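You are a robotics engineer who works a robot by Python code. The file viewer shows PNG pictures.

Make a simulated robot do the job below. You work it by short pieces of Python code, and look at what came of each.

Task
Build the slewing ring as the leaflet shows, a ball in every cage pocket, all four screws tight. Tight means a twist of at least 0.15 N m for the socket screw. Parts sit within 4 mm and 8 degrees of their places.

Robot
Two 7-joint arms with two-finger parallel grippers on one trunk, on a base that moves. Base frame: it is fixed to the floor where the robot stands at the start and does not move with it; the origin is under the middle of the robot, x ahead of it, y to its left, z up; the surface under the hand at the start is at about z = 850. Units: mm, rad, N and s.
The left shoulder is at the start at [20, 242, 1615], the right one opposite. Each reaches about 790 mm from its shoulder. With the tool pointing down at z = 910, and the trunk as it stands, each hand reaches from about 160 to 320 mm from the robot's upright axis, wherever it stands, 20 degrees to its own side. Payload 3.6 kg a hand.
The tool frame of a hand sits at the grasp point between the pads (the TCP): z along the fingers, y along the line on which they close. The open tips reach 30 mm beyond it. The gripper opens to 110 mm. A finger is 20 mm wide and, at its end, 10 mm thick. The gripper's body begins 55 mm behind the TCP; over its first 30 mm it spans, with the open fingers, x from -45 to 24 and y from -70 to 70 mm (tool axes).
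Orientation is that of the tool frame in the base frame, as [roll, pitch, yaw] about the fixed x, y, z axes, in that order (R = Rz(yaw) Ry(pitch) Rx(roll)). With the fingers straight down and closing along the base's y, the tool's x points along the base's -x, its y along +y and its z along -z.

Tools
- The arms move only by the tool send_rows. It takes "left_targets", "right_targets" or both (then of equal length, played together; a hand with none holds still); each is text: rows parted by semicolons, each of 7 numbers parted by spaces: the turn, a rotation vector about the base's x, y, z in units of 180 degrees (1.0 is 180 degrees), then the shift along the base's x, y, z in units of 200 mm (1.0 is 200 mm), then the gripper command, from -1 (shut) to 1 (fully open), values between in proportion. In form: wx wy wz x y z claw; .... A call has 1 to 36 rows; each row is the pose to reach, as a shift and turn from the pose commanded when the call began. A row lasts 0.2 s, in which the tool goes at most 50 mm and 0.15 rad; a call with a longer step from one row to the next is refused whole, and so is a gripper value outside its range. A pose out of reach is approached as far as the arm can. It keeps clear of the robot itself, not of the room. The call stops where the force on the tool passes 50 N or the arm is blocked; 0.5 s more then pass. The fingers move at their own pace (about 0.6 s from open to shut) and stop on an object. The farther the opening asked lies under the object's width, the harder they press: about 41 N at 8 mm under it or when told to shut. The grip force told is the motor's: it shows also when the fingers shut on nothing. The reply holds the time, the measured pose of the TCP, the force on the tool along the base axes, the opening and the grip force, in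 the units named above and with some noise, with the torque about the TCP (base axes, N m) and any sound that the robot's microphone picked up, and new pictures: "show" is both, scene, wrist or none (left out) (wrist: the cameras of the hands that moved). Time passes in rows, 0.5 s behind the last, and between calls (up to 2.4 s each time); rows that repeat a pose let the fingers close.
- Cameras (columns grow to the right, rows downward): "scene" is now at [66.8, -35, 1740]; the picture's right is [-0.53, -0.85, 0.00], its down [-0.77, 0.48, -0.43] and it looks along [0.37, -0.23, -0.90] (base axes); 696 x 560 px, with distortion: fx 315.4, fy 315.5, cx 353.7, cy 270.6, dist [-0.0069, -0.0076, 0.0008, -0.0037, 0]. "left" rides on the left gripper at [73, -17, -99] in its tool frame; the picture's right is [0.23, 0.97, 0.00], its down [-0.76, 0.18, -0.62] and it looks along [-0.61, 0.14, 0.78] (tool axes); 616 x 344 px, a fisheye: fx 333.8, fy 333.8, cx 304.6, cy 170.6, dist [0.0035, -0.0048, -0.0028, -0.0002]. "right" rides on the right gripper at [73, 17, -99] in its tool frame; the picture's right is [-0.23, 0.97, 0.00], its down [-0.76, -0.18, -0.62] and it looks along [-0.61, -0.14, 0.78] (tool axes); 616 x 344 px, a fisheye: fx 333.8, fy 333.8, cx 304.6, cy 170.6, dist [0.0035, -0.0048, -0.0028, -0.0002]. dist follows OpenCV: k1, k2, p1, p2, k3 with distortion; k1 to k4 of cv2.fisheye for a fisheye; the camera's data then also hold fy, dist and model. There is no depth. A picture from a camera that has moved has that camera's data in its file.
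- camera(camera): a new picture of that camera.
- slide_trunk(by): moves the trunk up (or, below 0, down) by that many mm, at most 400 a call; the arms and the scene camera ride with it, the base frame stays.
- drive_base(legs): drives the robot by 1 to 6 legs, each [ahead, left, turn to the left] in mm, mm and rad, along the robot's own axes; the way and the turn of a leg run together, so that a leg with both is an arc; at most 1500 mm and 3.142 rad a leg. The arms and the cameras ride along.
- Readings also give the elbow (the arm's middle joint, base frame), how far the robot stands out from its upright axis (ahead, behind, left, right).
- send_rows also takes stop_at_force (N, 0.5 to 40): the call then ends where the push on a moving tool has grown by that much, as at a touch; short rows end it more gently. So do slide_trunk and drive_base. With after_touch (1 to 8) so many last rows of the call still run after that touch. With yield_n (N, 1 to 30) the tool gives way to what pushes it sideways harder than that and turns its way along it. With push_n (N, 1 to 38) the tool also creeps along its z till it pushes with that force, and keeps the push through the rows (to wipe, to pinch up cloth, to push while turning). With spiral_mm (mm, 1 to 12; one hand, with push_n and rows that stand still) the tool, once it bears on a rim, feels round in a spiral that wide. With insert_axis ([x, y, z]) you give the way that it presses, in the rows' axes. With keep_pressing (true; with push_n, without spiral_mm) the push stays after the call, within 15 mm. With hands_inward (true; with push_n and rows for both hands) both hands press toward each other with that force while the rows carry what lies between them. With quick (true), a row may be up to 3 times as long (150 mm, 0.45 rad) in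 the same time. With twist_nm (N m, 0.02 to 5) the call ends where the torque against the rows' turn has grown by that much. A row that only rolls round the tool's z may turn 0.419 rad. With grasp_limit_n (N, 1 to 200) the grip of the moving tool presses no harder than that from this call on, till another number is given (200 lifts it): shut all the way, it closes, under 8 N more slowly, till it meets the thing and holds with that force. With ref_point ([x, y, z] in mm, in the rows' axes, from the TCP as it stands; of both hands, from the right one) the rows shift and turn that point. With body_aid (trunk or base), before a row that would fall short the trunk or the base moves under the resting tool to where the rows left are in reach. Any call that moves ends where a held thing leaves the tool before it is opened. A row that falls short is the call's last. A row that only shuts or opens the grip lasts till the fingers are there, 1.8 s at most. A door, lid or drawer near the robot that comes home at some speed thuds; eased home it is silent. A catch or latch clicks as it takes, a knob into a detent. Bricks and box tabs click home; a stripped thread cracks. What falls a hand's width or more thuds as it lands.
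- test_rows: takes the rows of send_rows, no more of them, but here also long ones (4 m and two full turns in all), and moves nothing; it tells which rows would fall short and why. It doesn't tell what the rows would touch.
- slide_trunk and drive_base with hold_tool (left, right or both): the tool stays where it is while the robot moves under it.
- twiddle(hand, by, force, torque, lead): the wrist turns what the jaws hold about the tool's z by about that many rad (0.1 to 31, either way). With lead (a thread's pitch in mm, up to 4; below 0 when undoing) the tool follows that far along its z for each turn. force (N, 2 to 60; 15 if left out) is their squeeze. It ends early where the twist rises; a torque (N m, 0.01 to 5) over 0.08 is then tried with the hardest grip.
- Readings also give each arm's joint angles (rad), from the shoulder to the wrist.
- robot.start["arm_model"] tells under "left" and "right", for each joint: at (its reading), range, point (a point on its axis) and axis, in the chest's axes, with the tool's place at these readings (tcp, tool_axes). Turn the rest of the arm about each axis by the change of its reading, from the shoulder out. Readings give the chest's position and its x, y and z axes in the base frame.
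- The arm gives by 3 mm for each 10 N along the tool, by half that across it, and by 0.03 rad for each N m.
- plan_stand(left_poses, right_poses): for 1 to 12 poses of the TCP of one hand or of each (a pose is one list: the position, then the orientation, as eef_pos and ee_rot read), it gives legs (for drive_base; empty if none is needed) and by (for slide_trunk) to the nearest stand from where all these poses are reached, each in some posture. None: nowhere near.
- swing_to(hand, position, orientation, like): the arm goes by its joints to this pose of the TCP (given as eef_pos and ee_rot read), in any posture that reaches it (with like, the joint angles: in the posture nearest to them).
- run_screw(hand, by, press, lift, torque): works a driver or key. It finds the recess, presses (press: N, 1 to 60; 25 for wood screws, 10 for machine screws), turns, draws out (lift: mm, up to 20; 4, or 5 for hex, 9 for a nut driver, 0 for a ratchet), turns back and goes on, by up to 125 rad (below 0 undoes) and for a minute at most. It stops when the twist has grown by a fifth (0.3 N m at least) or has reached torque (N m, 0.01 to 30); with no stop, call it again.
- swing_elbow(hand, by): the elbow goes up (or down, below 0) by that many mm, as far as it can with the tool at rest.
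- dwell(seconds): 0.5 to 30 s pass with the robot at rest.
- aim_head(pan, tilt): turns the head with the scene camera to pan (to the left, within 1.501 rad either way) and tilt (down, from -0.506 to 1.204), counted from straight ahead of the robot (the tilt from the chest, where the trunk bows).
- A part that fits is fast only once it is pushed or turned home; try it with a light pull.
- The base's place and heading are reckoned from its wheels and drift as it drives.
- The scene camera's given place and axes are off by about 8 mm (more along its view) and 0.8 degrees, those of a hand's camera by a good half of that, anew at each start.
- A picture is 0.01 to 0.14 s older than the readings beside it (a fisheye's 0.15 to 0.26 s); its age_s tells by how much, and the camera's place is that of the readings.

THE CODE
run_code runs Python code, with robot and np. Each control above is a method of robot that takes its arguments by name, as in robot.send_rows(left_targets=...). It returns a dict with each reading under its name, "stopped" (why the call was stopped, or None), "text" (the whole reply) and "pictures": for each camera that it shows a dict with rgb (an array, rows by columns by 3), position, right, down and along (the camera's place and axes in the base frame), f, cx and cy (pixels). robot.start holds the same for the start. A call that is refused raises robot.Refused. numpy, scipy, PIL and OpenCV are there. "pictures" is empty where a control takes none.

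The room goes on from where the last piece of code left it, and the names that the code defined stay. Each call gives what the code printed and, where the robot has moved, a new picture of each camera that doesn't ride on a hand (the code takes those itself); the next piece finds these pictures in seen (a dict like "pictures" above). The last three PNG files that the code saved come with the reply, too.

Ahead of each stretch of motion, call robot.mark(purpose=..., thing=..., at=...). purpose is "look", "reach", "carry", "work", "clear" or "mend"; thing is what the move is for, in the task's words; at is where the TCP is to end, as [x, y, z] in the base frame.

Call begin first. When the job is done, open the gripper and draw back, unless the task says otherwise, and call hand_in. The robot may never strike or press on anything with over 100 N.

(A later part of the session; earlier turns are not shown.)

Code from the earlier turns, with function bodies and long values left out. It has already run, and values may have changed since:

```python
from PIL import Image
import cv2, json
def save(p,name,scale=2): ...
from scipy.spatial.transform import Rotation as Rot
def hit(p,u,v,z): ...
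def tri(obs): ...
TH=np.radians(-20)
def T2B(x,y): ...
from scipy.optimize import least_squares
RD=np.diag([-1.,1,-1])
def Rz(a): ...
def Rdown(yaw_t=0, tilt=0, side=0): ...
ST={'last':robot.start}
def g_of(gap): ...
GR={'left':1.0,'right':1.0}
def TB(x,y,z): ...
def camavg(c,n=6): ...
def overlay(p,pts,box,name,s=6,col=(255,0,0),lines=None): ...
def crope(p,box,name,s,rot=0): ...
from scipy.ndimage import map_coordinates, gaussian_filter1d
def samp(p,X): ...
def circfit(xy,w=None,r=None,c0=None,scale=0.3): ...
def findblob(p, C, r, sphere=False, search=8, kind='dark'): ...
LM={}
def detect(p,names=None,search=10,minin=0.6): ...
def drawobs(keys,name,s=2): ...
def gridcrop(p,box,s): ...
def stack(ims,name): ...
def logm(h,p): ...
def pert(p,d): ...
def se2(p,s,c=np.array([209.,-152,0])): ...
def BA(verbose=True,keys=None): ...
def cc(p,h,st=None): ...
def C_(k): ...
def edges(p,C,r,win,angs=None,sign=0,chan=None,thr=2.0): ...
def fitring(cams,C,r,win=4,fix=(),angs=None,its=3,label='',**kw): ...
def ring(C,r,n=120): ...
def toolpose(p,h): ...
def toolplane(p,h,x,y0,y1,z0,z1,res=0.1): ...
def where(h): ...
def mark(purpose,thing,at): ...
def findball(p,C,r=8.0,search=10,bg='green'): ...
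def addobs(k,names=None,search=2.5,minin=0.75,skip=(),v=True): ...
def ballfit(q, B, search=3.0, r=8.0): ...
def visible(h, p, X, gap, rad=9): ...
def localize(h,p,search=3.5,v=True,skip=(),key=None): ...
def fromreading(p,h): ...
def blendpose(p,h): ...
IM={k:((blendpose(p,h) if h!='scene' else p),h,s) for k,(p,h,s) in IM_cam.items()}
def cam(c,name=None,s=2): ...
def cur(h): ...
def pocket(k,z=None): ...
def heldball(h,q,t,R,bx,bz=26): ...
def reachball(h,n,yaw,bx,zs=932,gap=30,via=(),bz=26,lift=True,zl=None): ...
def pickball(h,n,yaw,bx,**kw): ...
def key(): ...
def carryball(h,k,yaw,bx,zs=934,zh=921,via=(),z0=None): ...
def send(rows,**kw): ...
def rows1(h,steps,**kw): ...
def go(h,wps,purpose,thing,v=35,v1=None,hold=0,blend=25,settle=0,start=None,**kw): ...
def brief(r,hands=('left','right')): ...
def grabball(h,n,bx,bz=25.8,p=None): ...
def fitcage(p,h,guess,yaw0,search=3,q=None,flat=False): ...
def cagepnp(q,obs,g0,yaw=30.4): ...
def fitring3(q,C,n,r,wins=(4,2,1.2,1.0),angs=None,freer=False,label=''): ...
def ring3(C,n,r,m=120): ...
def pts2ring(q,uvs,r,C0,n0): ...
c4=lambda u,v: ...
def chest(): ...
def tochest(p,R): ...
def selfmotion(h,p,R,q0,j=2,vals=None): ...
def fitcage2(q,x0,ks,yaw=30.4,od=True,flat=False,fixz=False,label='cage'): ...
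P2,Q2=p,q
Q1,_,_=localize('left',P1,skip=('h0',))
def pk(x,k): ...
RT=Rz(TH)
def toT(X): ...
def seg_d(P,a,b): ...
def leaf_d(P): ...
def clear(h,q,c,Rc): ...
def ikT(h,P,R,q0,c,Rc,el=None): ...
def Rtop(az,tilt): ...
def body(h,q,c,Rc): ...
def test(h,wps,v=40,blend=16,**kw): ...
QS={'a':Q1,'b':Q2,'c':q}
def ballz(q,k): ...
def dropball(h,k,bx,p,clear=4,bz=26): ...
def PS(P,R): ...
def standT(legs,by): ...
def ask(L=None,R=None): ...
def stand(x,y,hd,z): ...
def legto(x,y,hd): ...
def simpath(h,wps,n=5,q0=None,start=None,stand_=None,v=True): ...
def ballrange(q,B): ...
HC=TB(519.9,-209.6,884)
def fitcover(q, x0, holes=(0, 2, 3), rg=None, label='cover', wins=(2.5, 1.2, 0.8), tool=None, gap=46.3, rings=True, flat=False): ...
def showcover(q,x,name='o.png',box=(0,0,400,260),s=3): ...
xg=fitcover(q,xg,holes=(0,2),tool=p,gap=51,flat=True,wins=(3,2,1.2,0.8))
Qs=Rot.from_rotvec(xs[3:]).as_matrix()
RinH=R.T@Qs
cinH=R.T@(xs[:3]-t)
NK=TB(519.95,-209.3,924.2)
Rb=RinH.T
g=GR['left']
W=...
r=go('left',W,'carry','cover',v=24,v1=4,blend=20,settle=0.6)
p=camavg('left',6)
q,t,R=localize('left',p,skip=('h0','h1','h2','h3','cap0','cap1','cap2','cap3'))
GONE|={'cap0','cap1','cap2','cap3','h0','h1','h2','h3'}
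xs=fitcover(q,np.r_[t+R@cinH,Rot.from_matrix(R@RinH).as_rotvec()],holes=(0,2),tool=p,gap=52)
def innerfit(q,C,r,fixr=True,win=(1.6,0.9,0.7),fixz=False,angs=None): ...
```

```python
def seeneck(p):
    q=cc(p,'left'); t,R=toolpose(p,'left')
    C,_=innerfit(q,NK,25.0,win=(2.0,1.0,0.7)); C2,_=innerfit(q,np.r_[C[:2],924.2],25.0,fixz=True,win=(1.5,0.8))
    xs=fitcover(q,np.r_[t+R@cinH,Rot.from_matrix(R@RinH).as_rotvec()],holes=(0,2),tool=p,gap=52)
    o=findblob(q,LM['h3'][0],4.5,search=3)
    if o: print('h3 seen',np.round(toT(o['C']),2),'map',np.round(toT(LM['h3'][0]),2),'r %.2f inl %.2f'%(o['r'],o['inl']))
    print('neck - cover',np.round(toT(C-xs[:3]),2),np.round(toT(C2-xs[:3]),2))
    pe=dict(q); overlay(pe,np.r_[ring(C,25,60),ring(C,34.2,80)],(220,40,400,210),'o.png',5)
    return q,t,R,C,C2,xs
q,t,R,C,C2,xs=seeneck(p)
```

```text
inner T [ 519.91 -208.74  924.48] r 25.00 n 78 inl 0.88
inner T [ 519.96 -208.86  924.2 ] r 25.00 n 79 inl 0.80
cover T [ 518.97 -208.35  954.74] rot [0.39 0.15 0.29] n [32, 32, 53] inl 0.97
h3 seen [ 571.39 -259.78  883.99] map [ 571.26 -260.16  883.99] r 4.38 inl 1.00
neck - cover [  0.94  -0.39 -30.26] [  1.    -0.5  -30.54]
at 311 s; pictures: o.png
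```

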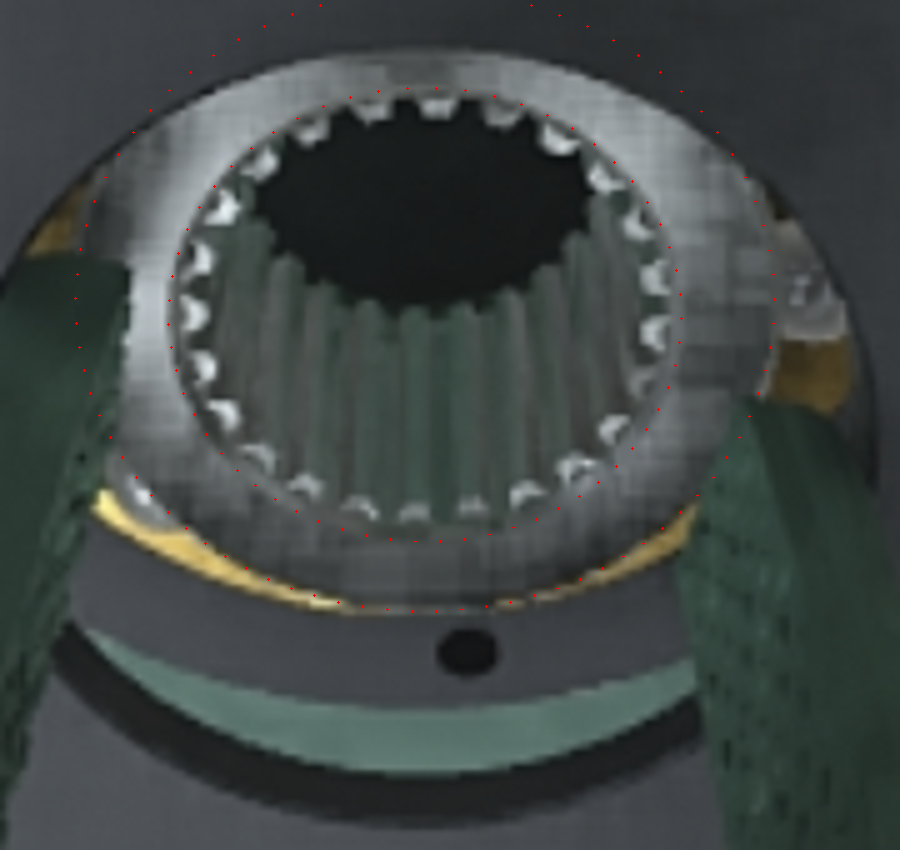

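```python
def rowsR(h,steps,**kw):
    s='; '.join('%.5f %.5f %.5f %.5f %.5f %.5f %.5f'%(*(np.array(w)/np.pi),*(np.array(d)/200),g_of(gp)) for w,d,gp in steps)
    r=send({h+'_targets':s},**kw); GR[h]=g_of(steps[-1][2]); brief(r,[h]); return r
d=np.r_[T2B(1.0,-0.6),-16.6]; w=-xs[3:]*0.8
mark('carry','cover',t+d)
r=rowsR('left',[(w*min(1,u*2),np.r_[d[:2]*min(1,u*2),d[2]*u],62) for u in (0.25,0.55,0.8,1.0)],stop_at_force=5); print(r['left_wrist_force'])
p=camavg('left',6); save(p,'l.png',2); q,t,R,C,C2,xs=seeneck(p)
```

```text
err T [ 0.5  0.  -6.8] len 17
left T [ 520.4 -208.8  955.6] ypr [-63.2  -0.2   0.3] F_T [ -0.3   0.6 -21.9] M_T [-0.02  0.   -0.02] gap 51.9 gf 0.0 q [ 0.79  0.56 -1.47  2.    1.4  -1.87  1.73] t 312.2
[-0.1, 0.7, -21.9]
inner T [ 519.76 -209.04  923.92] r 25.00 n 106 inl 0.73
inner T [ 519.67 -208.88  924.2 ] r 25.00 n 106 inl 0.72
cover T [ 519.81 -208.95  937.26] rot [ 0.3   0.18 -0.19] n [32, 32, 48] inl 0.97
h3 seen [ 571.28 -259.62  883.99] map [ 571.26 -260.16  883.99] r 4.35 inl 0.90
neck - cover [ -0.04  -0.09 -13.34] [ -0.14   0.07 -13.06]
at 313 s; pictures: scene, l.png, o.png
```

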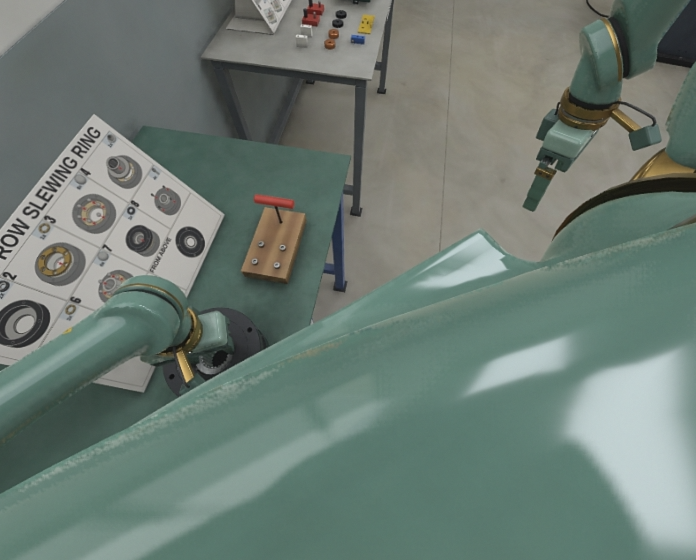

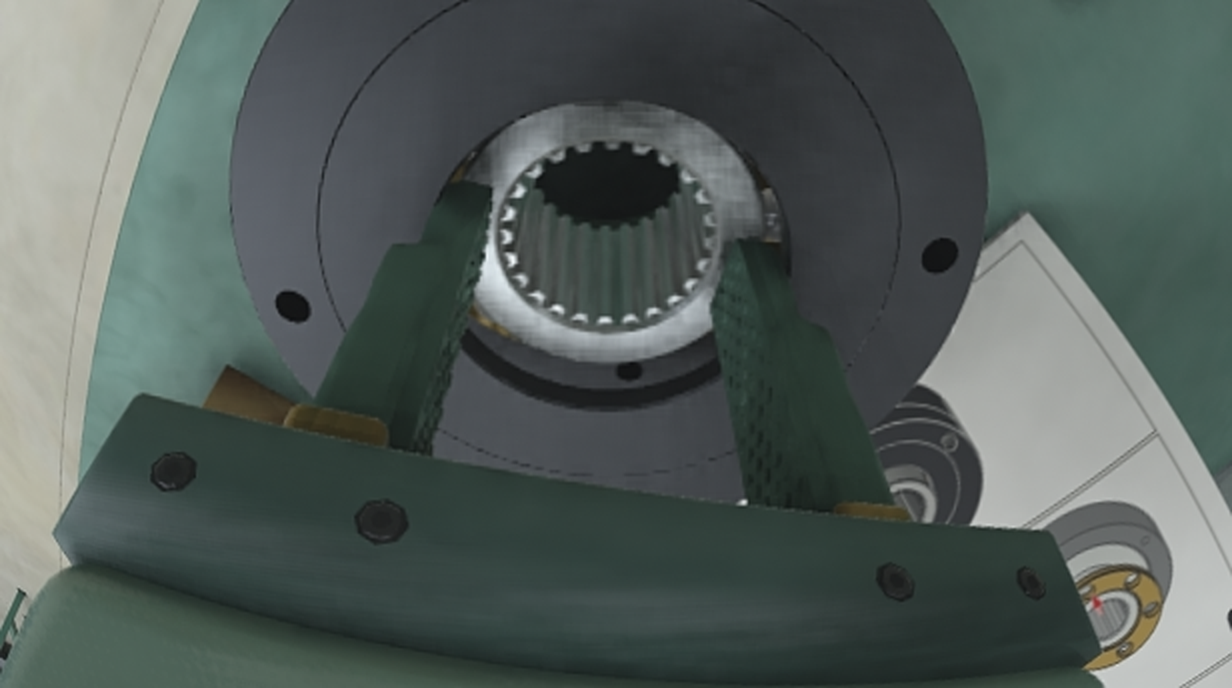

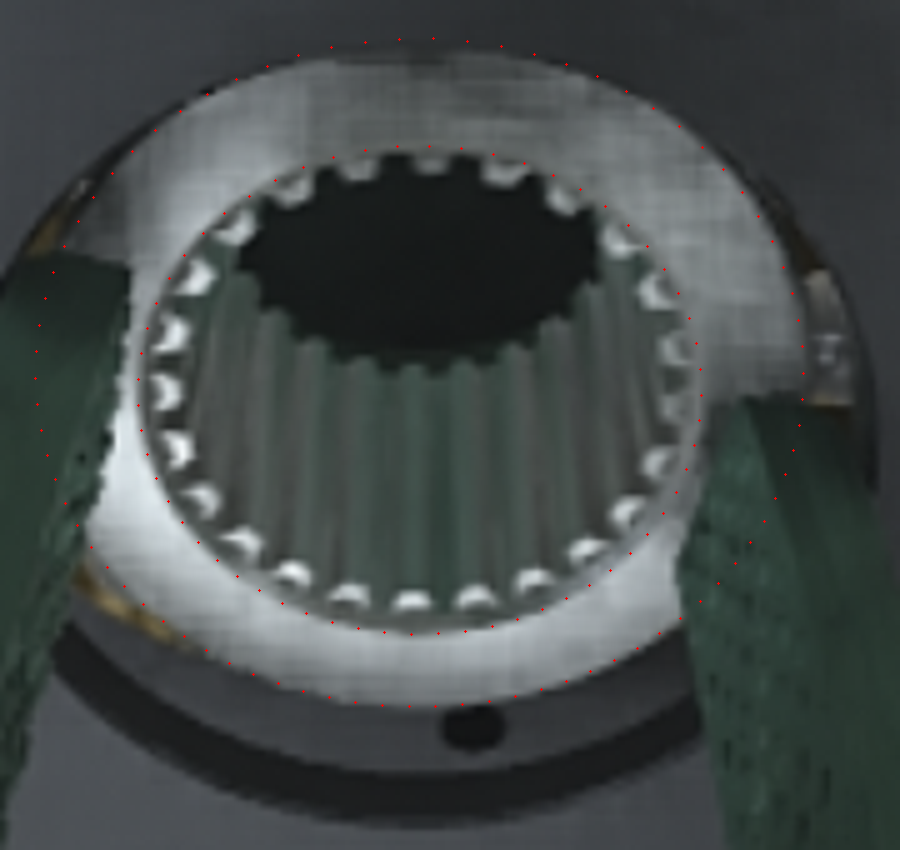

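```python
mark('clear','cover',t)
r=rows1('left',[(0,0,0,46)]); print(r['left_wrist_force'])
r=robot.dwell(seconds=0.5); ST['last']=r; brief(r,['left'])
p=camavg('left',6); save(p,'l.png',2); q=cc(p,'left'); t,R=toolpose(p,'left')
```

```text
err T [-0.6 -0.3  1. ] len 0
left T [ 519.2 -209.1  963.4] ypr [-63.3  -0.5   0.3] F_T [-0.3  0.3  0.3] M_T [-0.01 -0.04  0.  ] gap 45.4 gf 0.0 q [ 0.8   0.56 -1.46  2.02  1.42 -1.89  1.74] t 314.3
[-0.2, 0.4, 0.3]
left T [ 519.4 -209.3  963. ] ypr [-63.2  -0.5   0.3] F_T [ 0.4 -0.3  0.1] M_T [-0.01 -0.    0.03] gap 45.4 gf 0.1 q [ 0.8   0.56 -1.46  2.01  1.41 -1.88  1.74] t 314.8
at 315 s; pictures: scene, l.png
```

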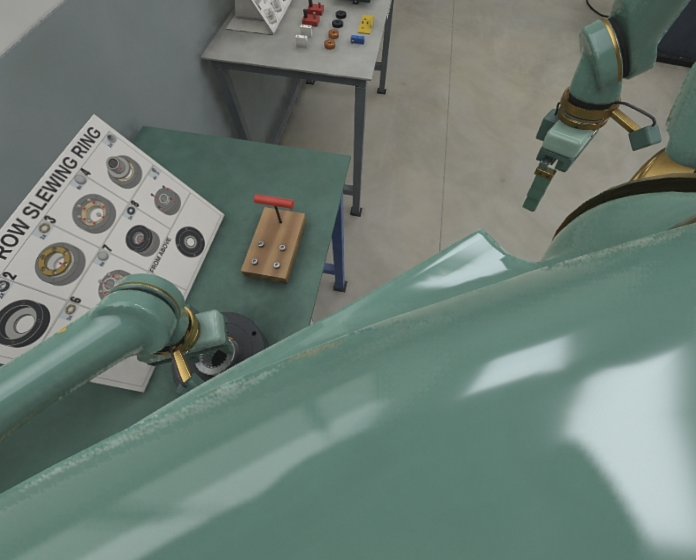

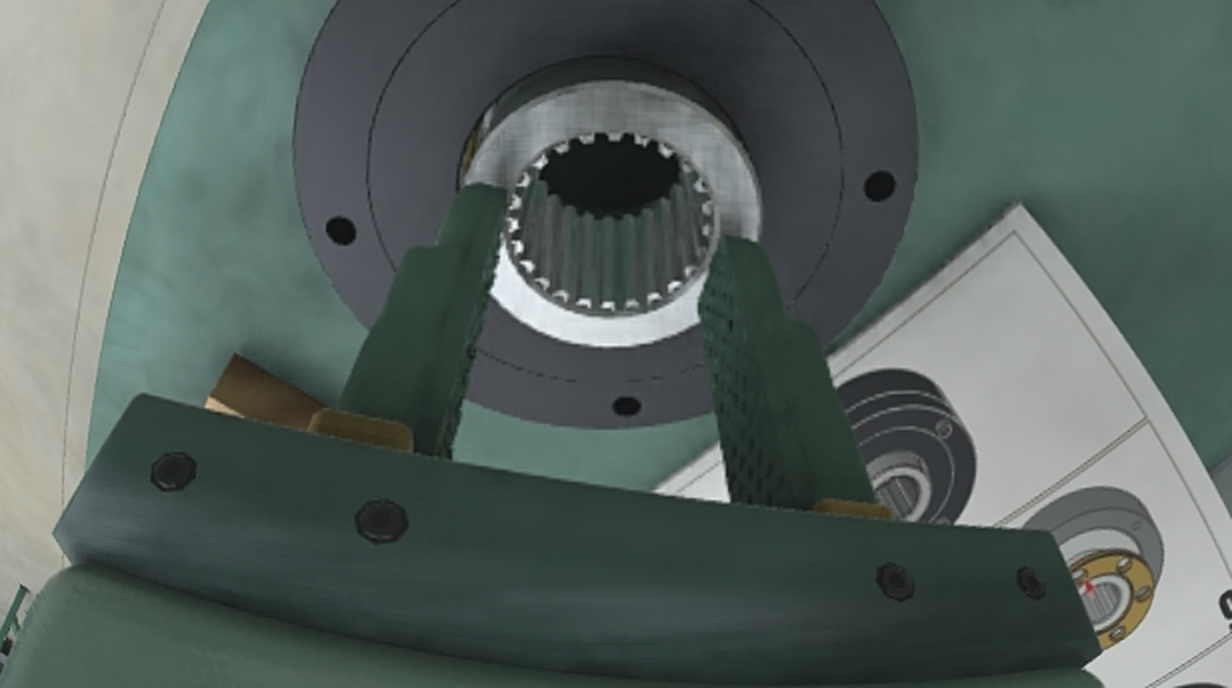

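```python
C,_=innerfit(q,NK,25.0,win=(2.0,1.0,0.7))
xv=fitcover(q,np.r_[TB(519.8,-209,906),0,0,0],holes=(0,2,3),tool=p,gap=45.4,wins=(3,2,1.2,0.8)); print('cover - neck',np.round(toT(xv[:3]-C),2)); QS['p']=q
showcover(q,xv,'o.png',(120,0,480,230),3)
crope(QS['s4'],(205,115,325,270),'a.png',7)
crope(QS['h'],(0,10,130,210),'b.png',5)
```

```text
inner T [ 520.93 -209.22  922.76] r 25.00 n 98 inl 0.72
cover T [ 520.05 -210.63  906.35] rot [ 0.11 -0.02 -0.27] n [32, 32, 32, 21] inl 0.86
cover - neck [ -0.87  -1.41 -16.4 ]
at 315 s; pictures: o.png, a.png, b.png
```

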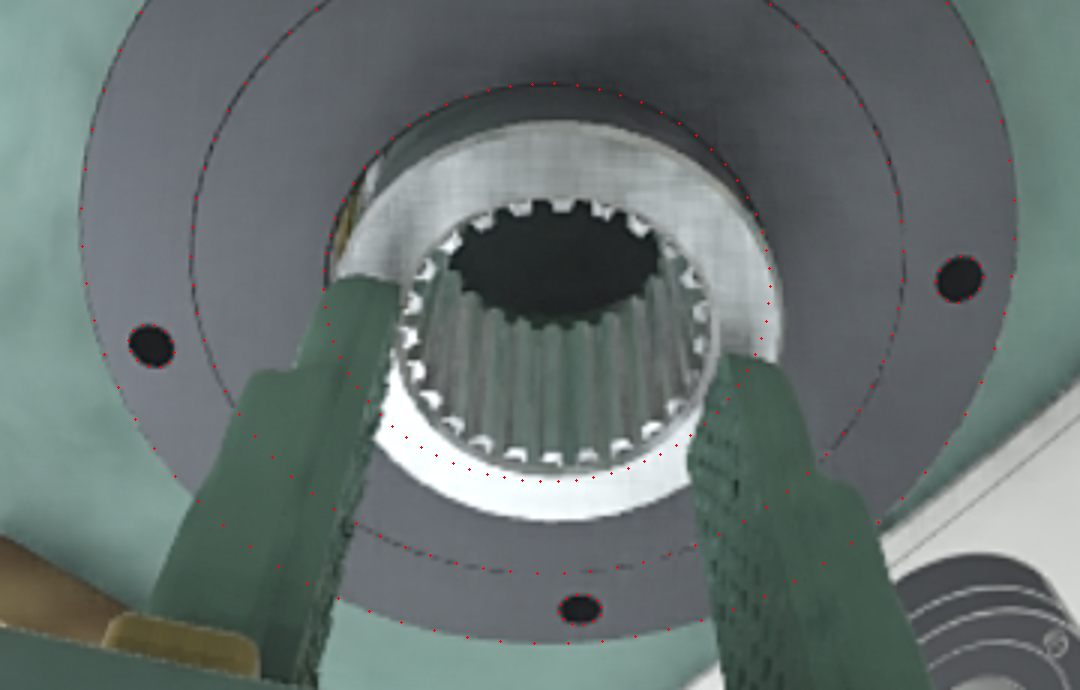

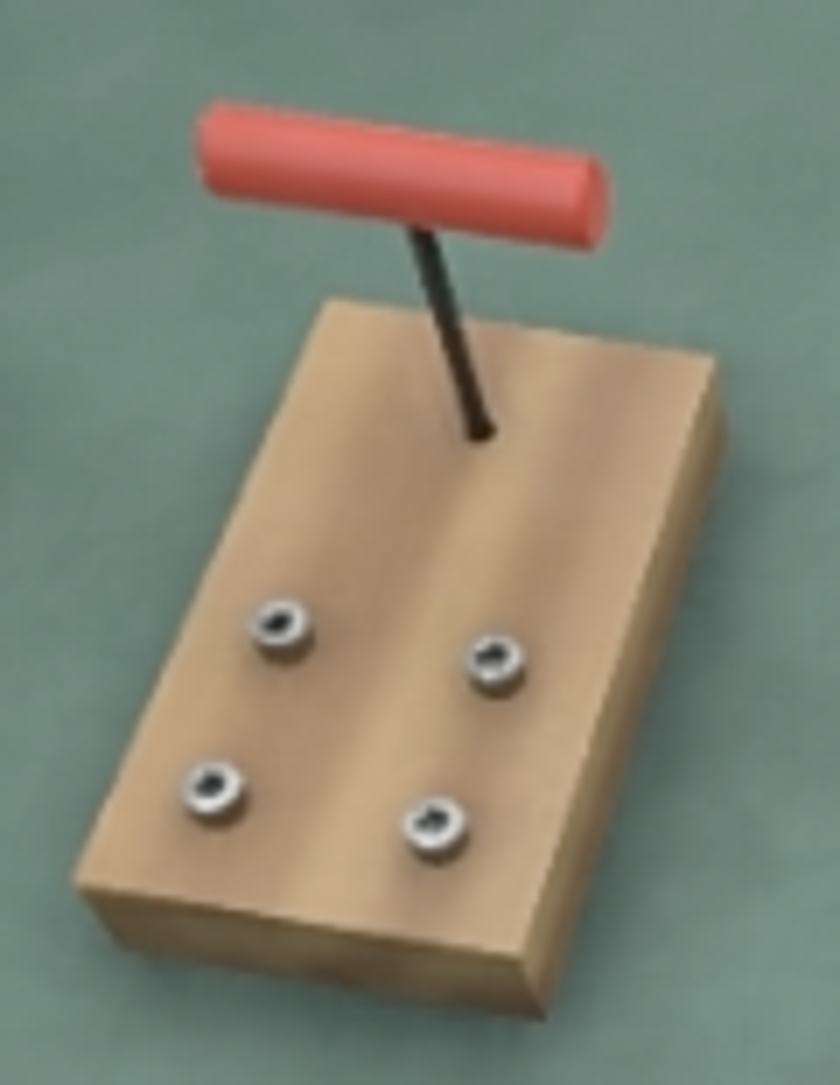

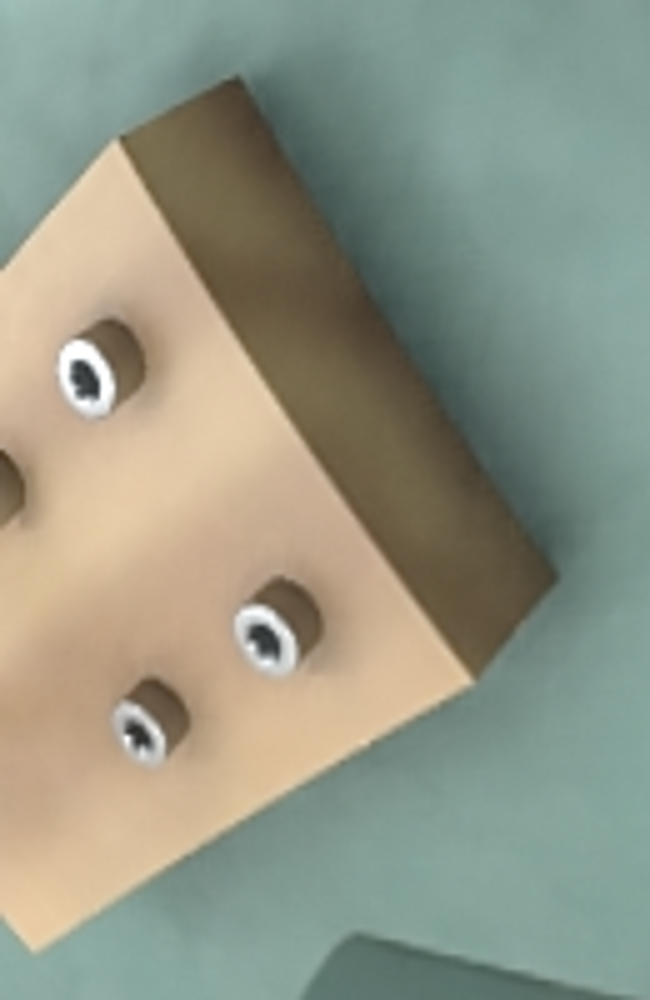

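```python
for qq,z in ((Q2,924.2),(QS['f'],924.2),(q,924.2+0.35)):
    a1=fitring([qq],np.r_[NK[:2],z],34.2,win=1.5,fix='z',label='outer',sign=-1)
    innerfit(qq,np.r_[a1[:2],z],25.0,fixr=False,win=(1.0,0.7))
ims=[overlay(q,np.r_[ring(a1[:3],a1[3],90),ring(a1[:3],25,70)],(220,20,400,190),None,6)]
Image.fromarray(ims[0]).save('o.png')
a=overlay(QS['h'],None,(460,115,500,145),None,14); b=overlay(q,None,(490,90,530,120),None,14); c=overlay(QS['f'],None,(470,108,510,138),None,14)
Image.fromarray(np.concatenate([a,b,c],1)).save('a.png')
```

```text
outer T [ 519.85 -209.08] z 924.20 r 34.15 n 82 inl 0.91
inner T [ 519.81 -209.04  924.2 ] r 24.97 n 104 inl 0.87
outer T [ 519.92 -208.69] z 924.20 r 34.17 n 67 inl 0.70
inner T [ 519.98 -208.67  924.2 ] r 25.01 n 78 inl 0.74
outer T [ 519.75 -207.73] z 924.55 r 34.63 n 73 inl 0.85
inner T [ 520.31 -208.38  924.55] r 24.70 n 93 inl 0.82
at 315 s; pictures: o.png, a.png
```

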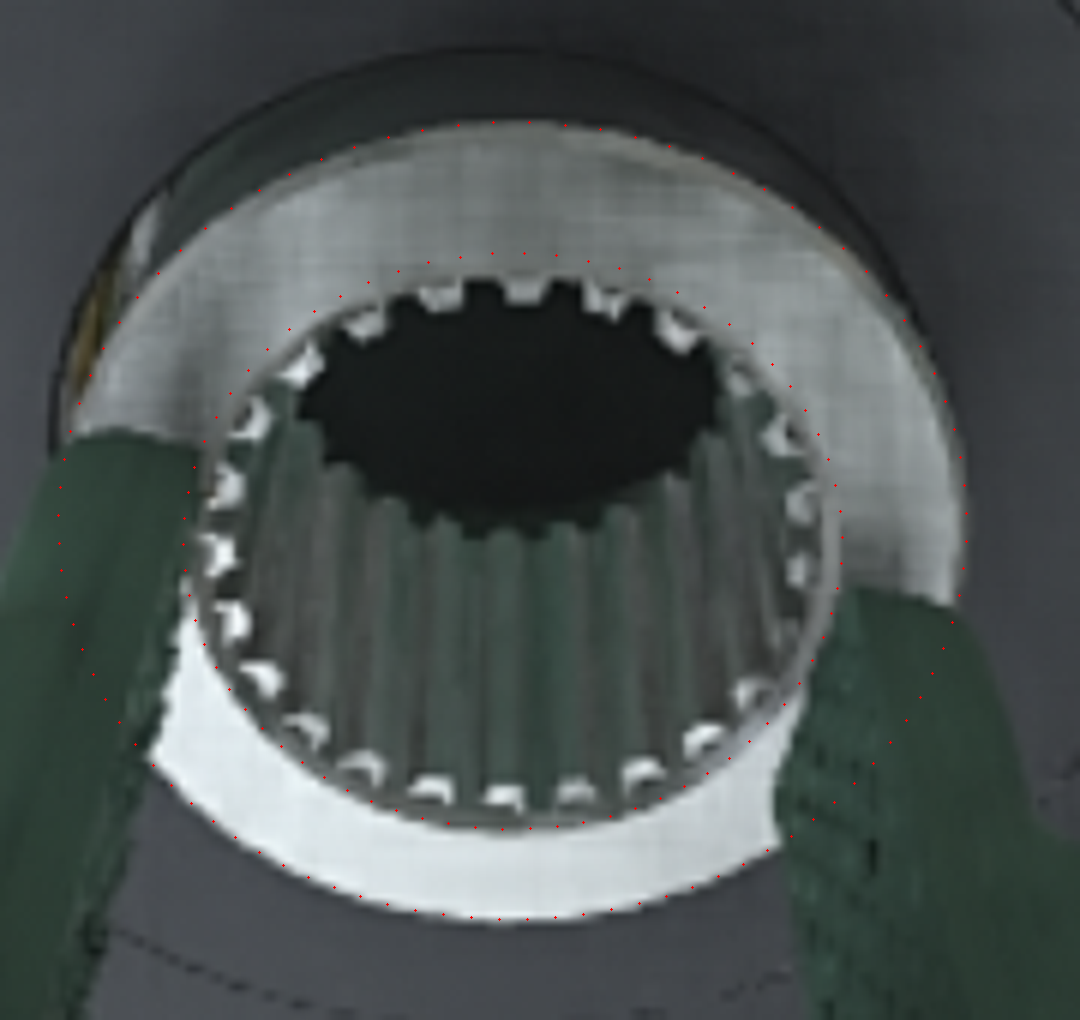

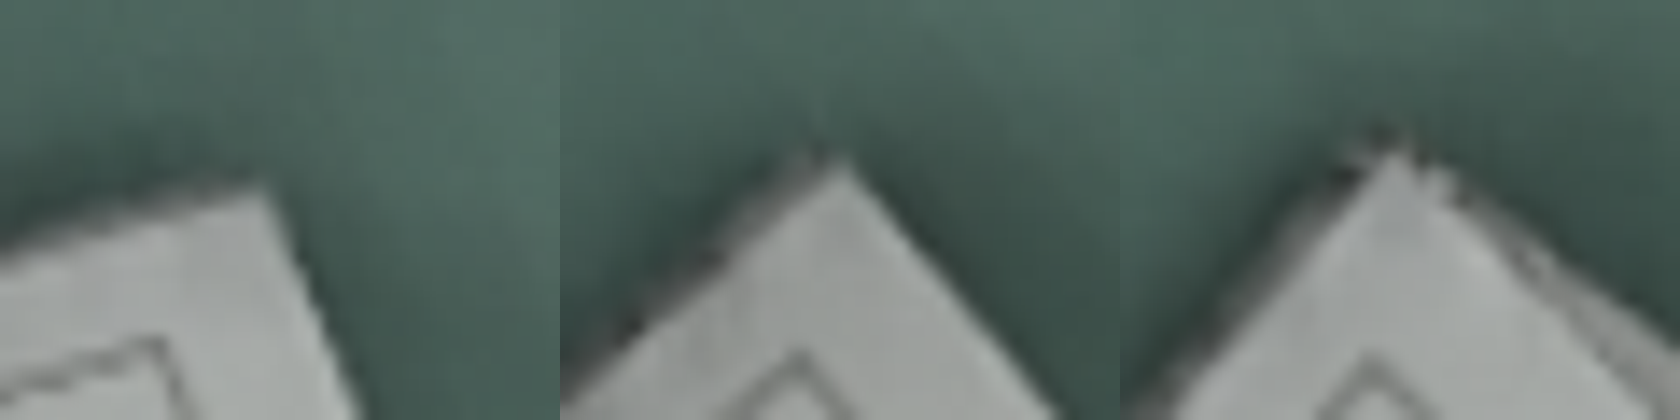

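```python
X,e=tri([(QS['h'],470.7,138.6),(QS['f'],487.4,132.6)]); print(np.round(toT(X),2),e)
Y=hit(q,506.6,114.6,X[2]); print('seen now',np.round(toT(Y),2),'corr',np.round(toT(X-Y),2),'cover',np.round(toT(xv[:3]+X-Y),2))
# rectify the leaflet's last steps from the closest pictures
def rect(qq,y0,y1,s0,s1,res=0.25):
    A=np.array([658,850.]); B=np.array([799,1116.]); u=(B-A)/np.linalg.norm(B-A)
    Y_,S_=np.meshgrid(np.arange(y0,y1,-res),np.arange(s1,s0,-res)); P=np.stack([A[0]+S_*u[0],Y_,A[1]+S_*u[1]],-1).reshape(-1,3)@RT.T
    v,ok=samp(qq,P); v[~ok]=0; return np.clip(v.reshape(Y_.shape+(3,)),0,255).astype(np.uint8)
ims=[rect(qq,-320,-550,70,200,0.3) for qq in (QS['s4'],cc(IM['R1'][0],'right'),cc(IM['R0'][0],'right'),QS['s1'])]
Image.fromarray(np.concatenate([np.concatenate(ims[:2],1),np.concatenate(ims[2:],1)],0)).save('a.png')
```

```text
[ 659.05 -133.88  858.38] [array([-0. , -0.1]), array([0.1, 0.1])]
seen now [ 658.49 -132.92  858.38] corr [ 0.55 -0.96  0.  ] cover [ 520.61 -211.6   906.35]
at 315 s; pictures: a.png
```

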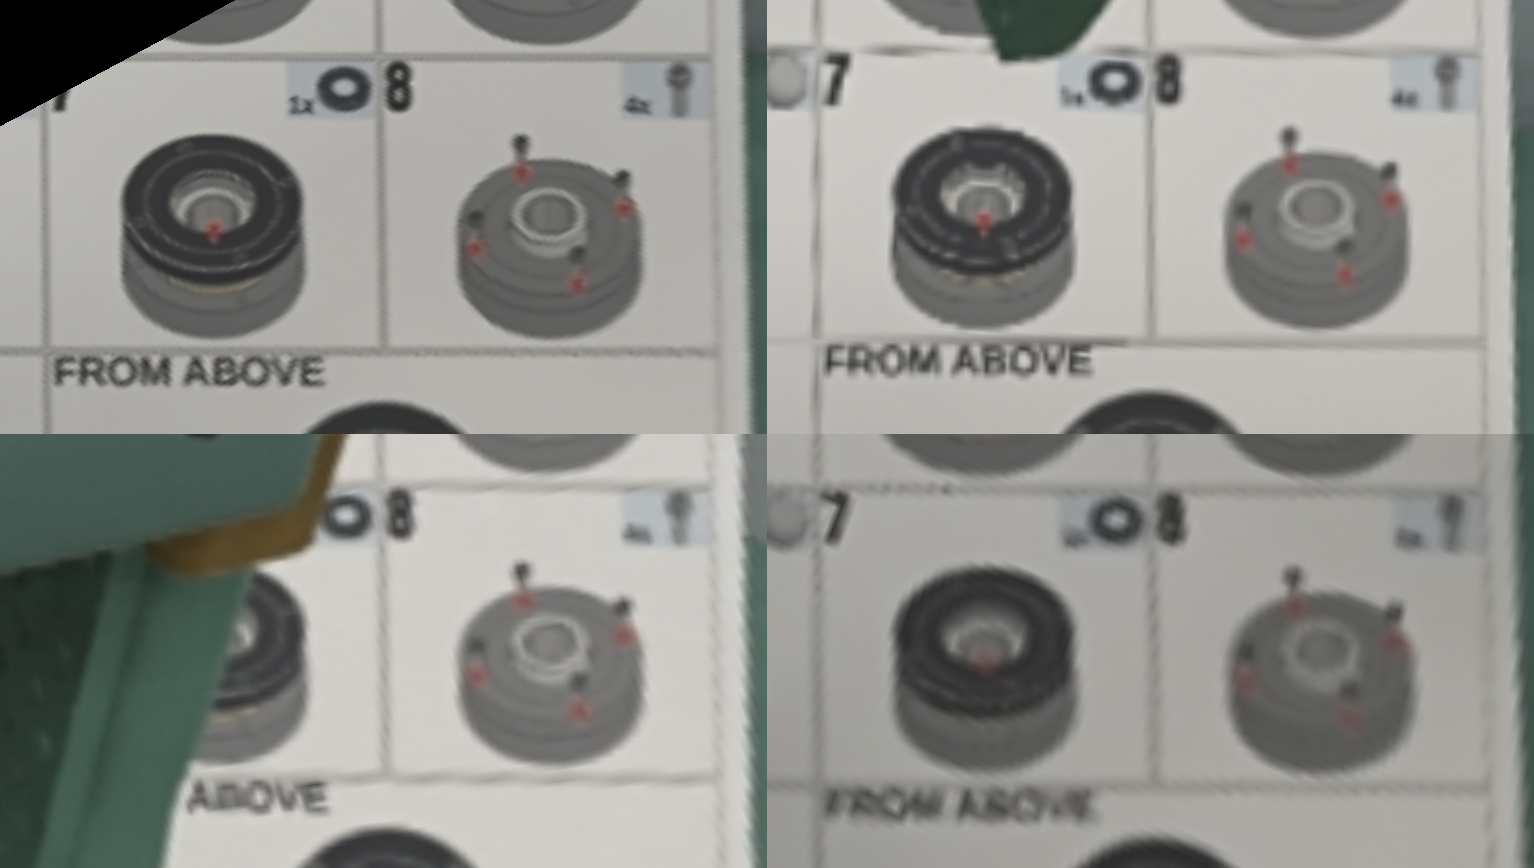

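```python
t,R=cur('left'); az=np.radians(-70); U=np.r_[T2B(np.cos(az),np.sin(az)),0]; HC=TB(519.9,-209.7,884); Rp=Rdown(-70,-2.5); g=g_of(4)
P0=HC+U*101; 
W=[(t+U*25+[0,0,4],R,g_of(30)),(np.r_[(HC+U*104)[:2],962],Rp,g),(np.r_[P0[:2],909.5],Rp,g)]
r=go('left',W,'reach','cover',v=30,v1=5,blend=14,settle=0.5)
p=camavg('left',6); save(p,'l.png',2); q=cc(p,'left'); t,R=toolpose(p,'left'); QS['q']=q
s=camavg('scene',8); crope(s,(160,270,290,400),'s.png',7)
```

```text
Traceback (most recent call last):
  File "code44", line 13, in cur
    def cur(h): return toolpose(cam(h),h)
                                ~~~^^^
  File "code44", line 10, in cam
    r=ST['last']; p['tool']=(np.array(r[c+'_eef_pos'],float),eR(r[c+'_ee_rot'])); p=blendpose(p,c)
                                                                                    ~~~~~~~~~^^^^^
  File "code44", line 4, in blendpose
    q=dict(p); q.update(vcam(h,(t1+t2)/2,R)); return q
                        ~~~~^^^^^^^^^^^^^^^
  File "code19", line 7, in vcam
    p={k:v for k,v in P0[h].items() if k in('f','fy','cx','cy','dist','model')}
                      ~~^^^
IndexError: only integers, slices (`:`), ellipsis (`...`), numpy.newaxis (`None`) and integer or boolean arrays are valid indices
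at 315 s; pictures: none, as the robot has not moved
```

```python
P0=robot.start['pictures']; print({k:list(v.keys()) for k,v in P0.items()})
t,R=cur('left'); print(np.round(toT(t),1))
PP=HC+U*101
W=[(t+U*25+[0,0,4],R,g_of(30)),(np.r_[(HC+U*104)[:2],962],Rp,g),(np.r_[PP[:2],909.5],Rp,g)]
r=go('left',W,'reach','cover',v=30,v1=5,blend=14,settle=0.5)
p=camavg('left',6); save(p,'l.png',2); q=cc(p,'left'); t,R=toolpose(p,'left'); QS['q']=q
s=camavg('scene',8); crope(s,(160,270,290,400),'s.png',7)
```

```text
{'scene': ['position', 'right', 'down', 'along', 'f', 'cx', 'cy', 'fy', 'dist', 'model', 'age_s', 'rgb'], 'right': ['position', 'right', 'down', 'along', 'f', 'cx', 'cy', 'fy', 'dist', 'model', 'age_s', 'rgb'], 'left': ['position', 'right', 'down', 'along', 'f', 'cx', 'cy', 'fy', 'dist', 'model', 'age_s', 'rgb']}
[ 519.6 -208.7  962.2]
   err T [-0.6 -3.1 -0.1] len 115
   settled err T [-0.6 -3.   0.3]
left T [ 554.1 -307.8  910. ] ypr [-69.8   2.6   0.3] F_T [-1.1  0.2 -1.1] M_T [-0.    0.04 -0.02] gap 3.2 gf 0.1 q [ 0.84  0.29 -1.4   1.42  1.41 -1.72  1.26] t 317.2
at 317 s; pictures: scene, l.png, s.png
```

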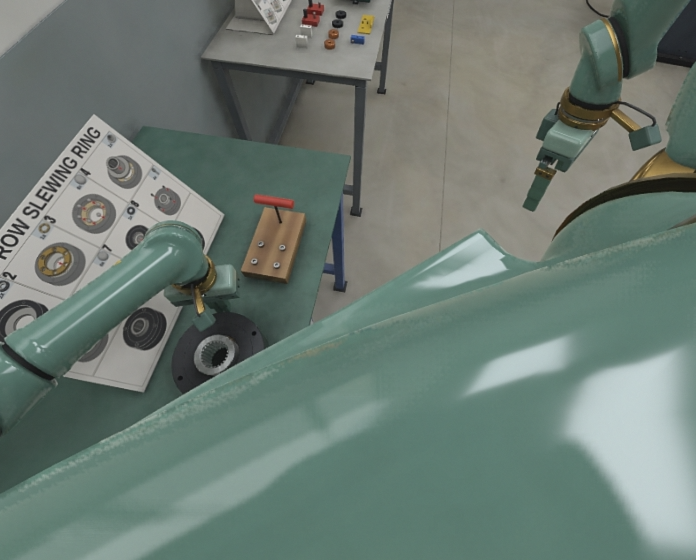

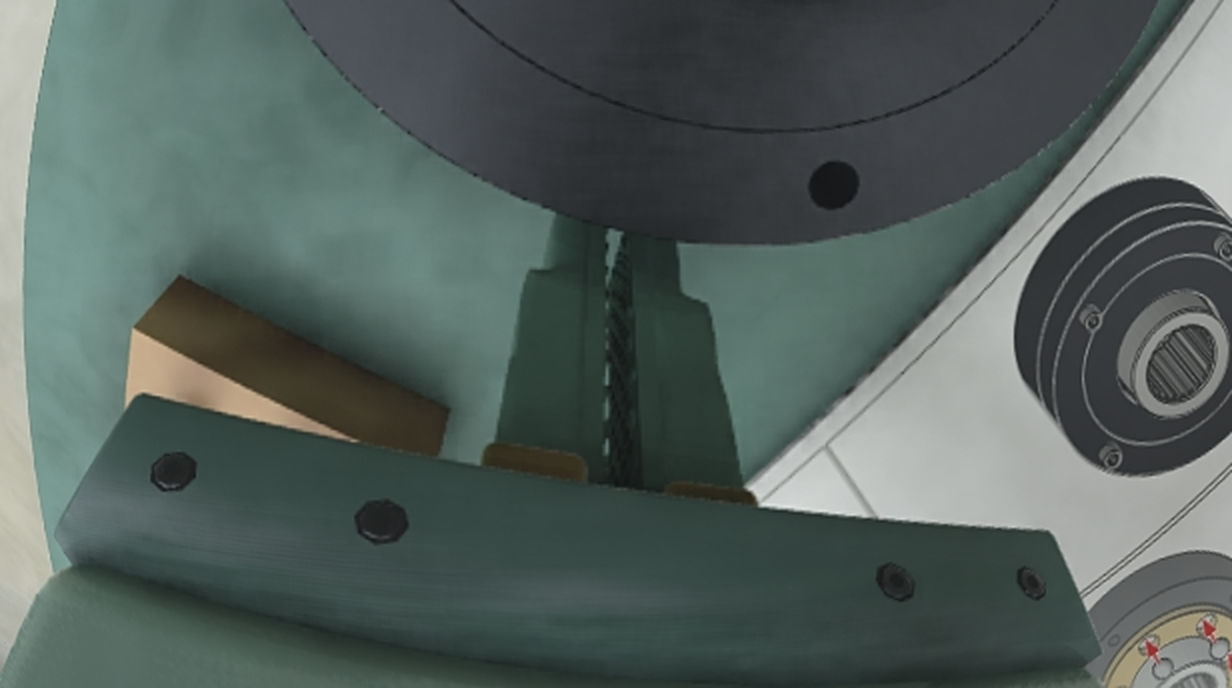

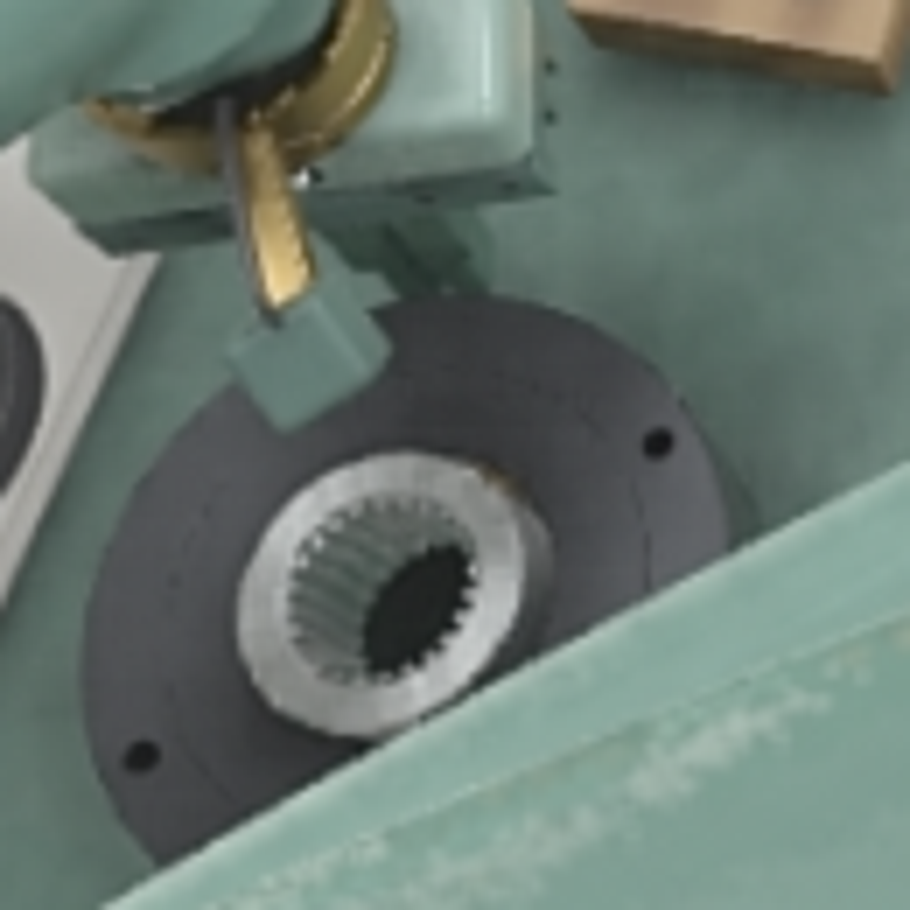

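```python
x1=fitcover(q,xv,holes=(3,),flat=True,wins=(3,2,1.2,0.8)); b=R.T@(x1[:3]-t); print('centre in tool',np.round(b,2))
gap=(t-x1[:3])@U-83-10-1.0; lat=(x1[:3]-t)@np.cross([0,0,1],U); print('gap',round(gap,2),'lateral',round(lat,2))
V=np.cross([0,0,1],U)
trav=[gap*0.55,gap-1.8]+list(np.arange(gap-1.0,gap+5.5,0.6)); mark('work','cover',t-U*(gap+2))
r=rows1('left',[(*(-U*s_+V*lat*min(1,(i+1)/2)),4) for i,s_ in enumerate(trav)],stop_at_force=12); print(r['left_wrist_force'],toT(r['left_wrist_force'])@toT(U))
p=camavg('left',6); q2=cc(p,'left'); t2,R2=toolpose(p,'left'); QS['r']=q2
x2=fitcover(q2,x1-np.r_[U*2,0,0,0],holes=(3,),flat=True,wins=(3,2,1.2,0.8)); print('centre in tool',np.round(R2.T@(x2[:3]-t2),2),'moved',np.round(toT(x2[:3]-x1[:3]),2)); save(p,'l.png',2)
```

```text
cover T [ 519.22 -210.9   908.06] rot [ 0.    0.   -0.37] n [32, 41] inl 0.97
centre in tool [101.69   0.28   6.08]
gap 7.86 lateral -0.01
   err T [ 0.5 -4.6  0.5] len 13
left T [ 550.8 -297.2  910.2] ypr [-69.7   1.8   0.2] F_T [ 3.1 -9.9 -1.2] M_T [-0.29 -0.07 -0.08] gap 3.1 gf 0.0 q [ 0.83  0.32 -1.41  1.48  1.4  -1.73  1.3 ] t 320.0
[-0.5, -10.4, -1.2] 10.399999999999999
cover T [ 518.54 -208.88  907.74] rot [ 0.   0.  -0.1] n [32, 47] inl 0.99
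centre in tool [93.16  0.55  5.99] moved [-0.68  2.02 -0.31]
at 320 s; pictures: scene, l.png
```

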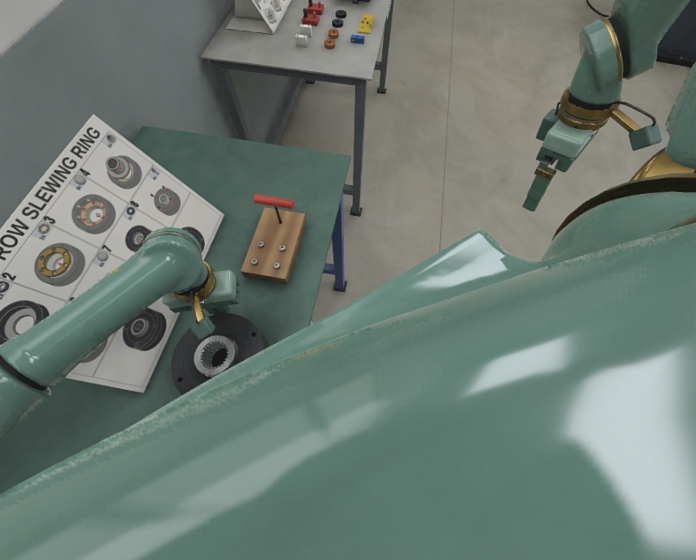

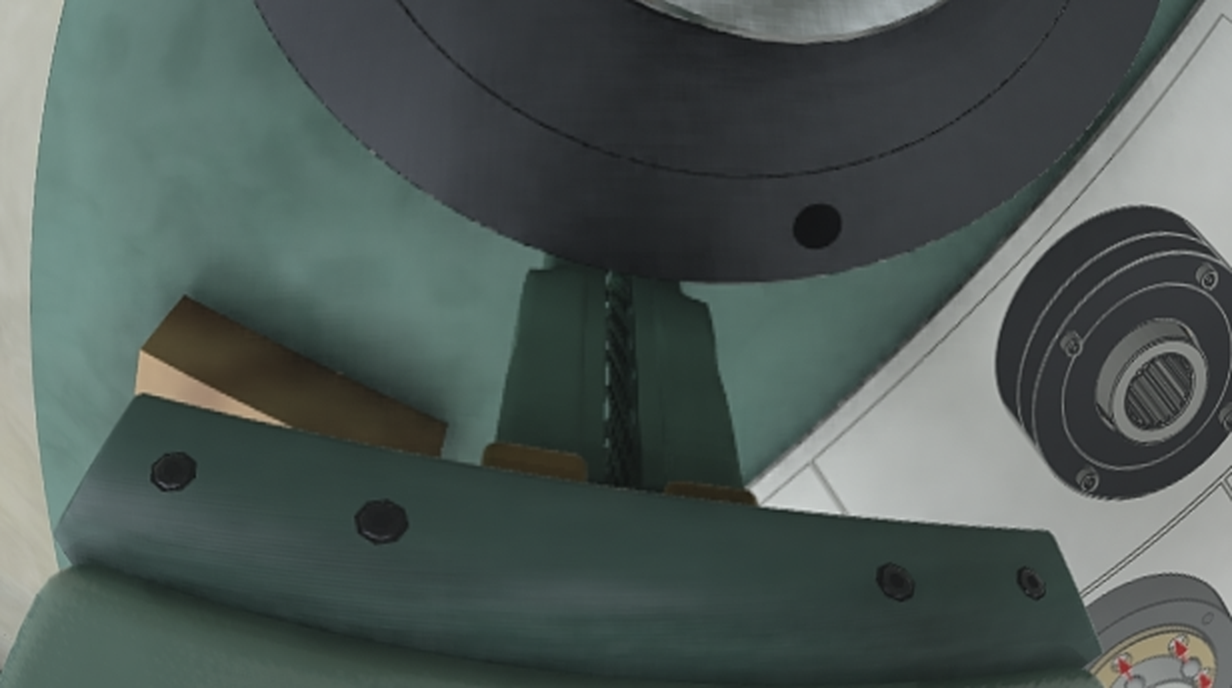

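```python
s_before=s; s_after=camavg('scene',12)
def shift(a,b,box):
    A=a['rgb'][box[1]:box[3],box[0]:box[2]].mean(2).astype(np.float32); B=b['rgb'][box[1]-4:box[3]+4,box[0]-4:box[2]+4].mean(2).astype(np.float32)
    M=np.array([[1,0,4],[0,1,4]],np.float32); cc_,M=cv2.findTransformECC(A,B,M,cv2.MOTION_TRANSLATION,(3,100,1e-6),None,1); return M[:,2]-4
sq=cc(s_after,'scene'); ref=shift(s_before,s_after,(243,235,295,284)); print('ref',ref,shift(s_before,s_after,(90,365,140,392)))
for nm,(u,v),z,h_ in [('hole2',(254,333),906,5),('hole0',(180,378),906,4),('neck',(216,357),924,12)]:
    d=shift(s_before,s_after,(u-h_,v-h_,u+h_+1,v+h_+1))-ref; print(nm,d,np.round(toT(hit(sq,u+d[0],v+d[1],z)-hit(sq,u,v,z)),2))
# screws: seen by the left camera (pictures e, h) 
obs={'A':[(QS['h'],17.0,85.3),(QS['e'],36.0,176.0),(QS['c'],22.0,66.5)],'B':[(QS['h'],52.5,137.3),(QS['e'],43.0,224.0)]}
for k,o in obs.items():
    X,e=tri(o); print(k,np.round(toT(X),1),e)
for nm,uv in dict(A=(205+434/7-.5,115+822/7-.5),B=(205+211/7-.5,115+786/7-.5),C=(205+279/7-.5,115+623/7-.5),D=(205+493/7-.5,115+656/7-.5)).items(): print(nm,np.round(toT(hit(QS['s4'],*uv,X[2])),1))
```

```text
ref [-0.00420523  0.34469223] [-0.02016544  0.63169336]
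hole2 [-0.31134105  0.73196745] [0.12 1.46 0.  ]
hole0 [-0.22981429  1.14502   ] [-0.42  1.9   0.  ]
neck [0.08395767 0.13875198] [-0.24  0.2   0.  ]
A [ 477.7 -371.4  926.2] [array([-5.5, -4.1]), array([ 6.1, 25.7]), array([ 16., -29.])]
B [ 519.2 -422.4  897.3] [array([-15.7,   2.4]), array([13. , -2.1])]
A [ 471.3 -412.2  897.3]
B [ 519.8 -411.6  897.3]
C [ 520.2 -455.2  897.3]
D [ 471.8 -456.   897.3]
at 320 s; pictures: none, as the robot has not moved
```

```python
SC={'A':TB(471.3,-412.2,897),'B':TB(519.8,-411.6,897),'C':TB(520.2,-455.2,897),'D':TB(471.8,-456,897)}
s4uv=dict(A=(205+434/7-.5,115+822/7-.5),B=(205+211/7-.5,115+786/7-.5),C=(205+279/7-.5,115+623/7-.5),D=(205+493/7-.5,115+656/7-.5))
obs={'A':[(QS['h'],17.0,85.3),(QS['e'],36.0,176.0),(QS['s4'],*s4uv['A'])],'B':[(QS['h'],52.5,137.3),(QS['c'],22.0,66.5),(QS['s4'],*s4uv['B'])],'C':[(QS['h'],27.5,156.5),(QS['e'],43.0,224.0),(QS['s4'],*s4uv['C'])],'D':[(QS['e'],13,185),(QS['s4'],*s4uv['D'])]}
for k,o in obs.items():
    X,e=tri(o); print(k,np.round(toT(X),1),e, np.round(toT(tri(o[:2])[0]),1))
crope(QS['c'],(0,0,90,110),'a.png',8)
```

```text
A [ 476.8 -419.8  885.1] [array([ 0.2, -0.8]), array([0. , 0.2]), array([-0.1, -0.3])] [ 477.1 -421.4  884.2]
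B [ 526.1 -418.6  886.2] [array([-0. , -0.7]), array([0.3, 0.5]), array([ 0. , -0.4])] [ 526.6 -420.   885.2]
C [ 526.8 -463.3  886.3] [array([-0.3, -0.6]), array([ 0.3, -0. ]), array([-0.2, -0.3])] [ 527.5 -465.6  885.2]
D [ 477.  -464.8  884.5] [array([0.1, 0.3]), array([0.2, 0.1])] [ 477.  -464.8  884.5]
at 320 s; pictures: a.png
```

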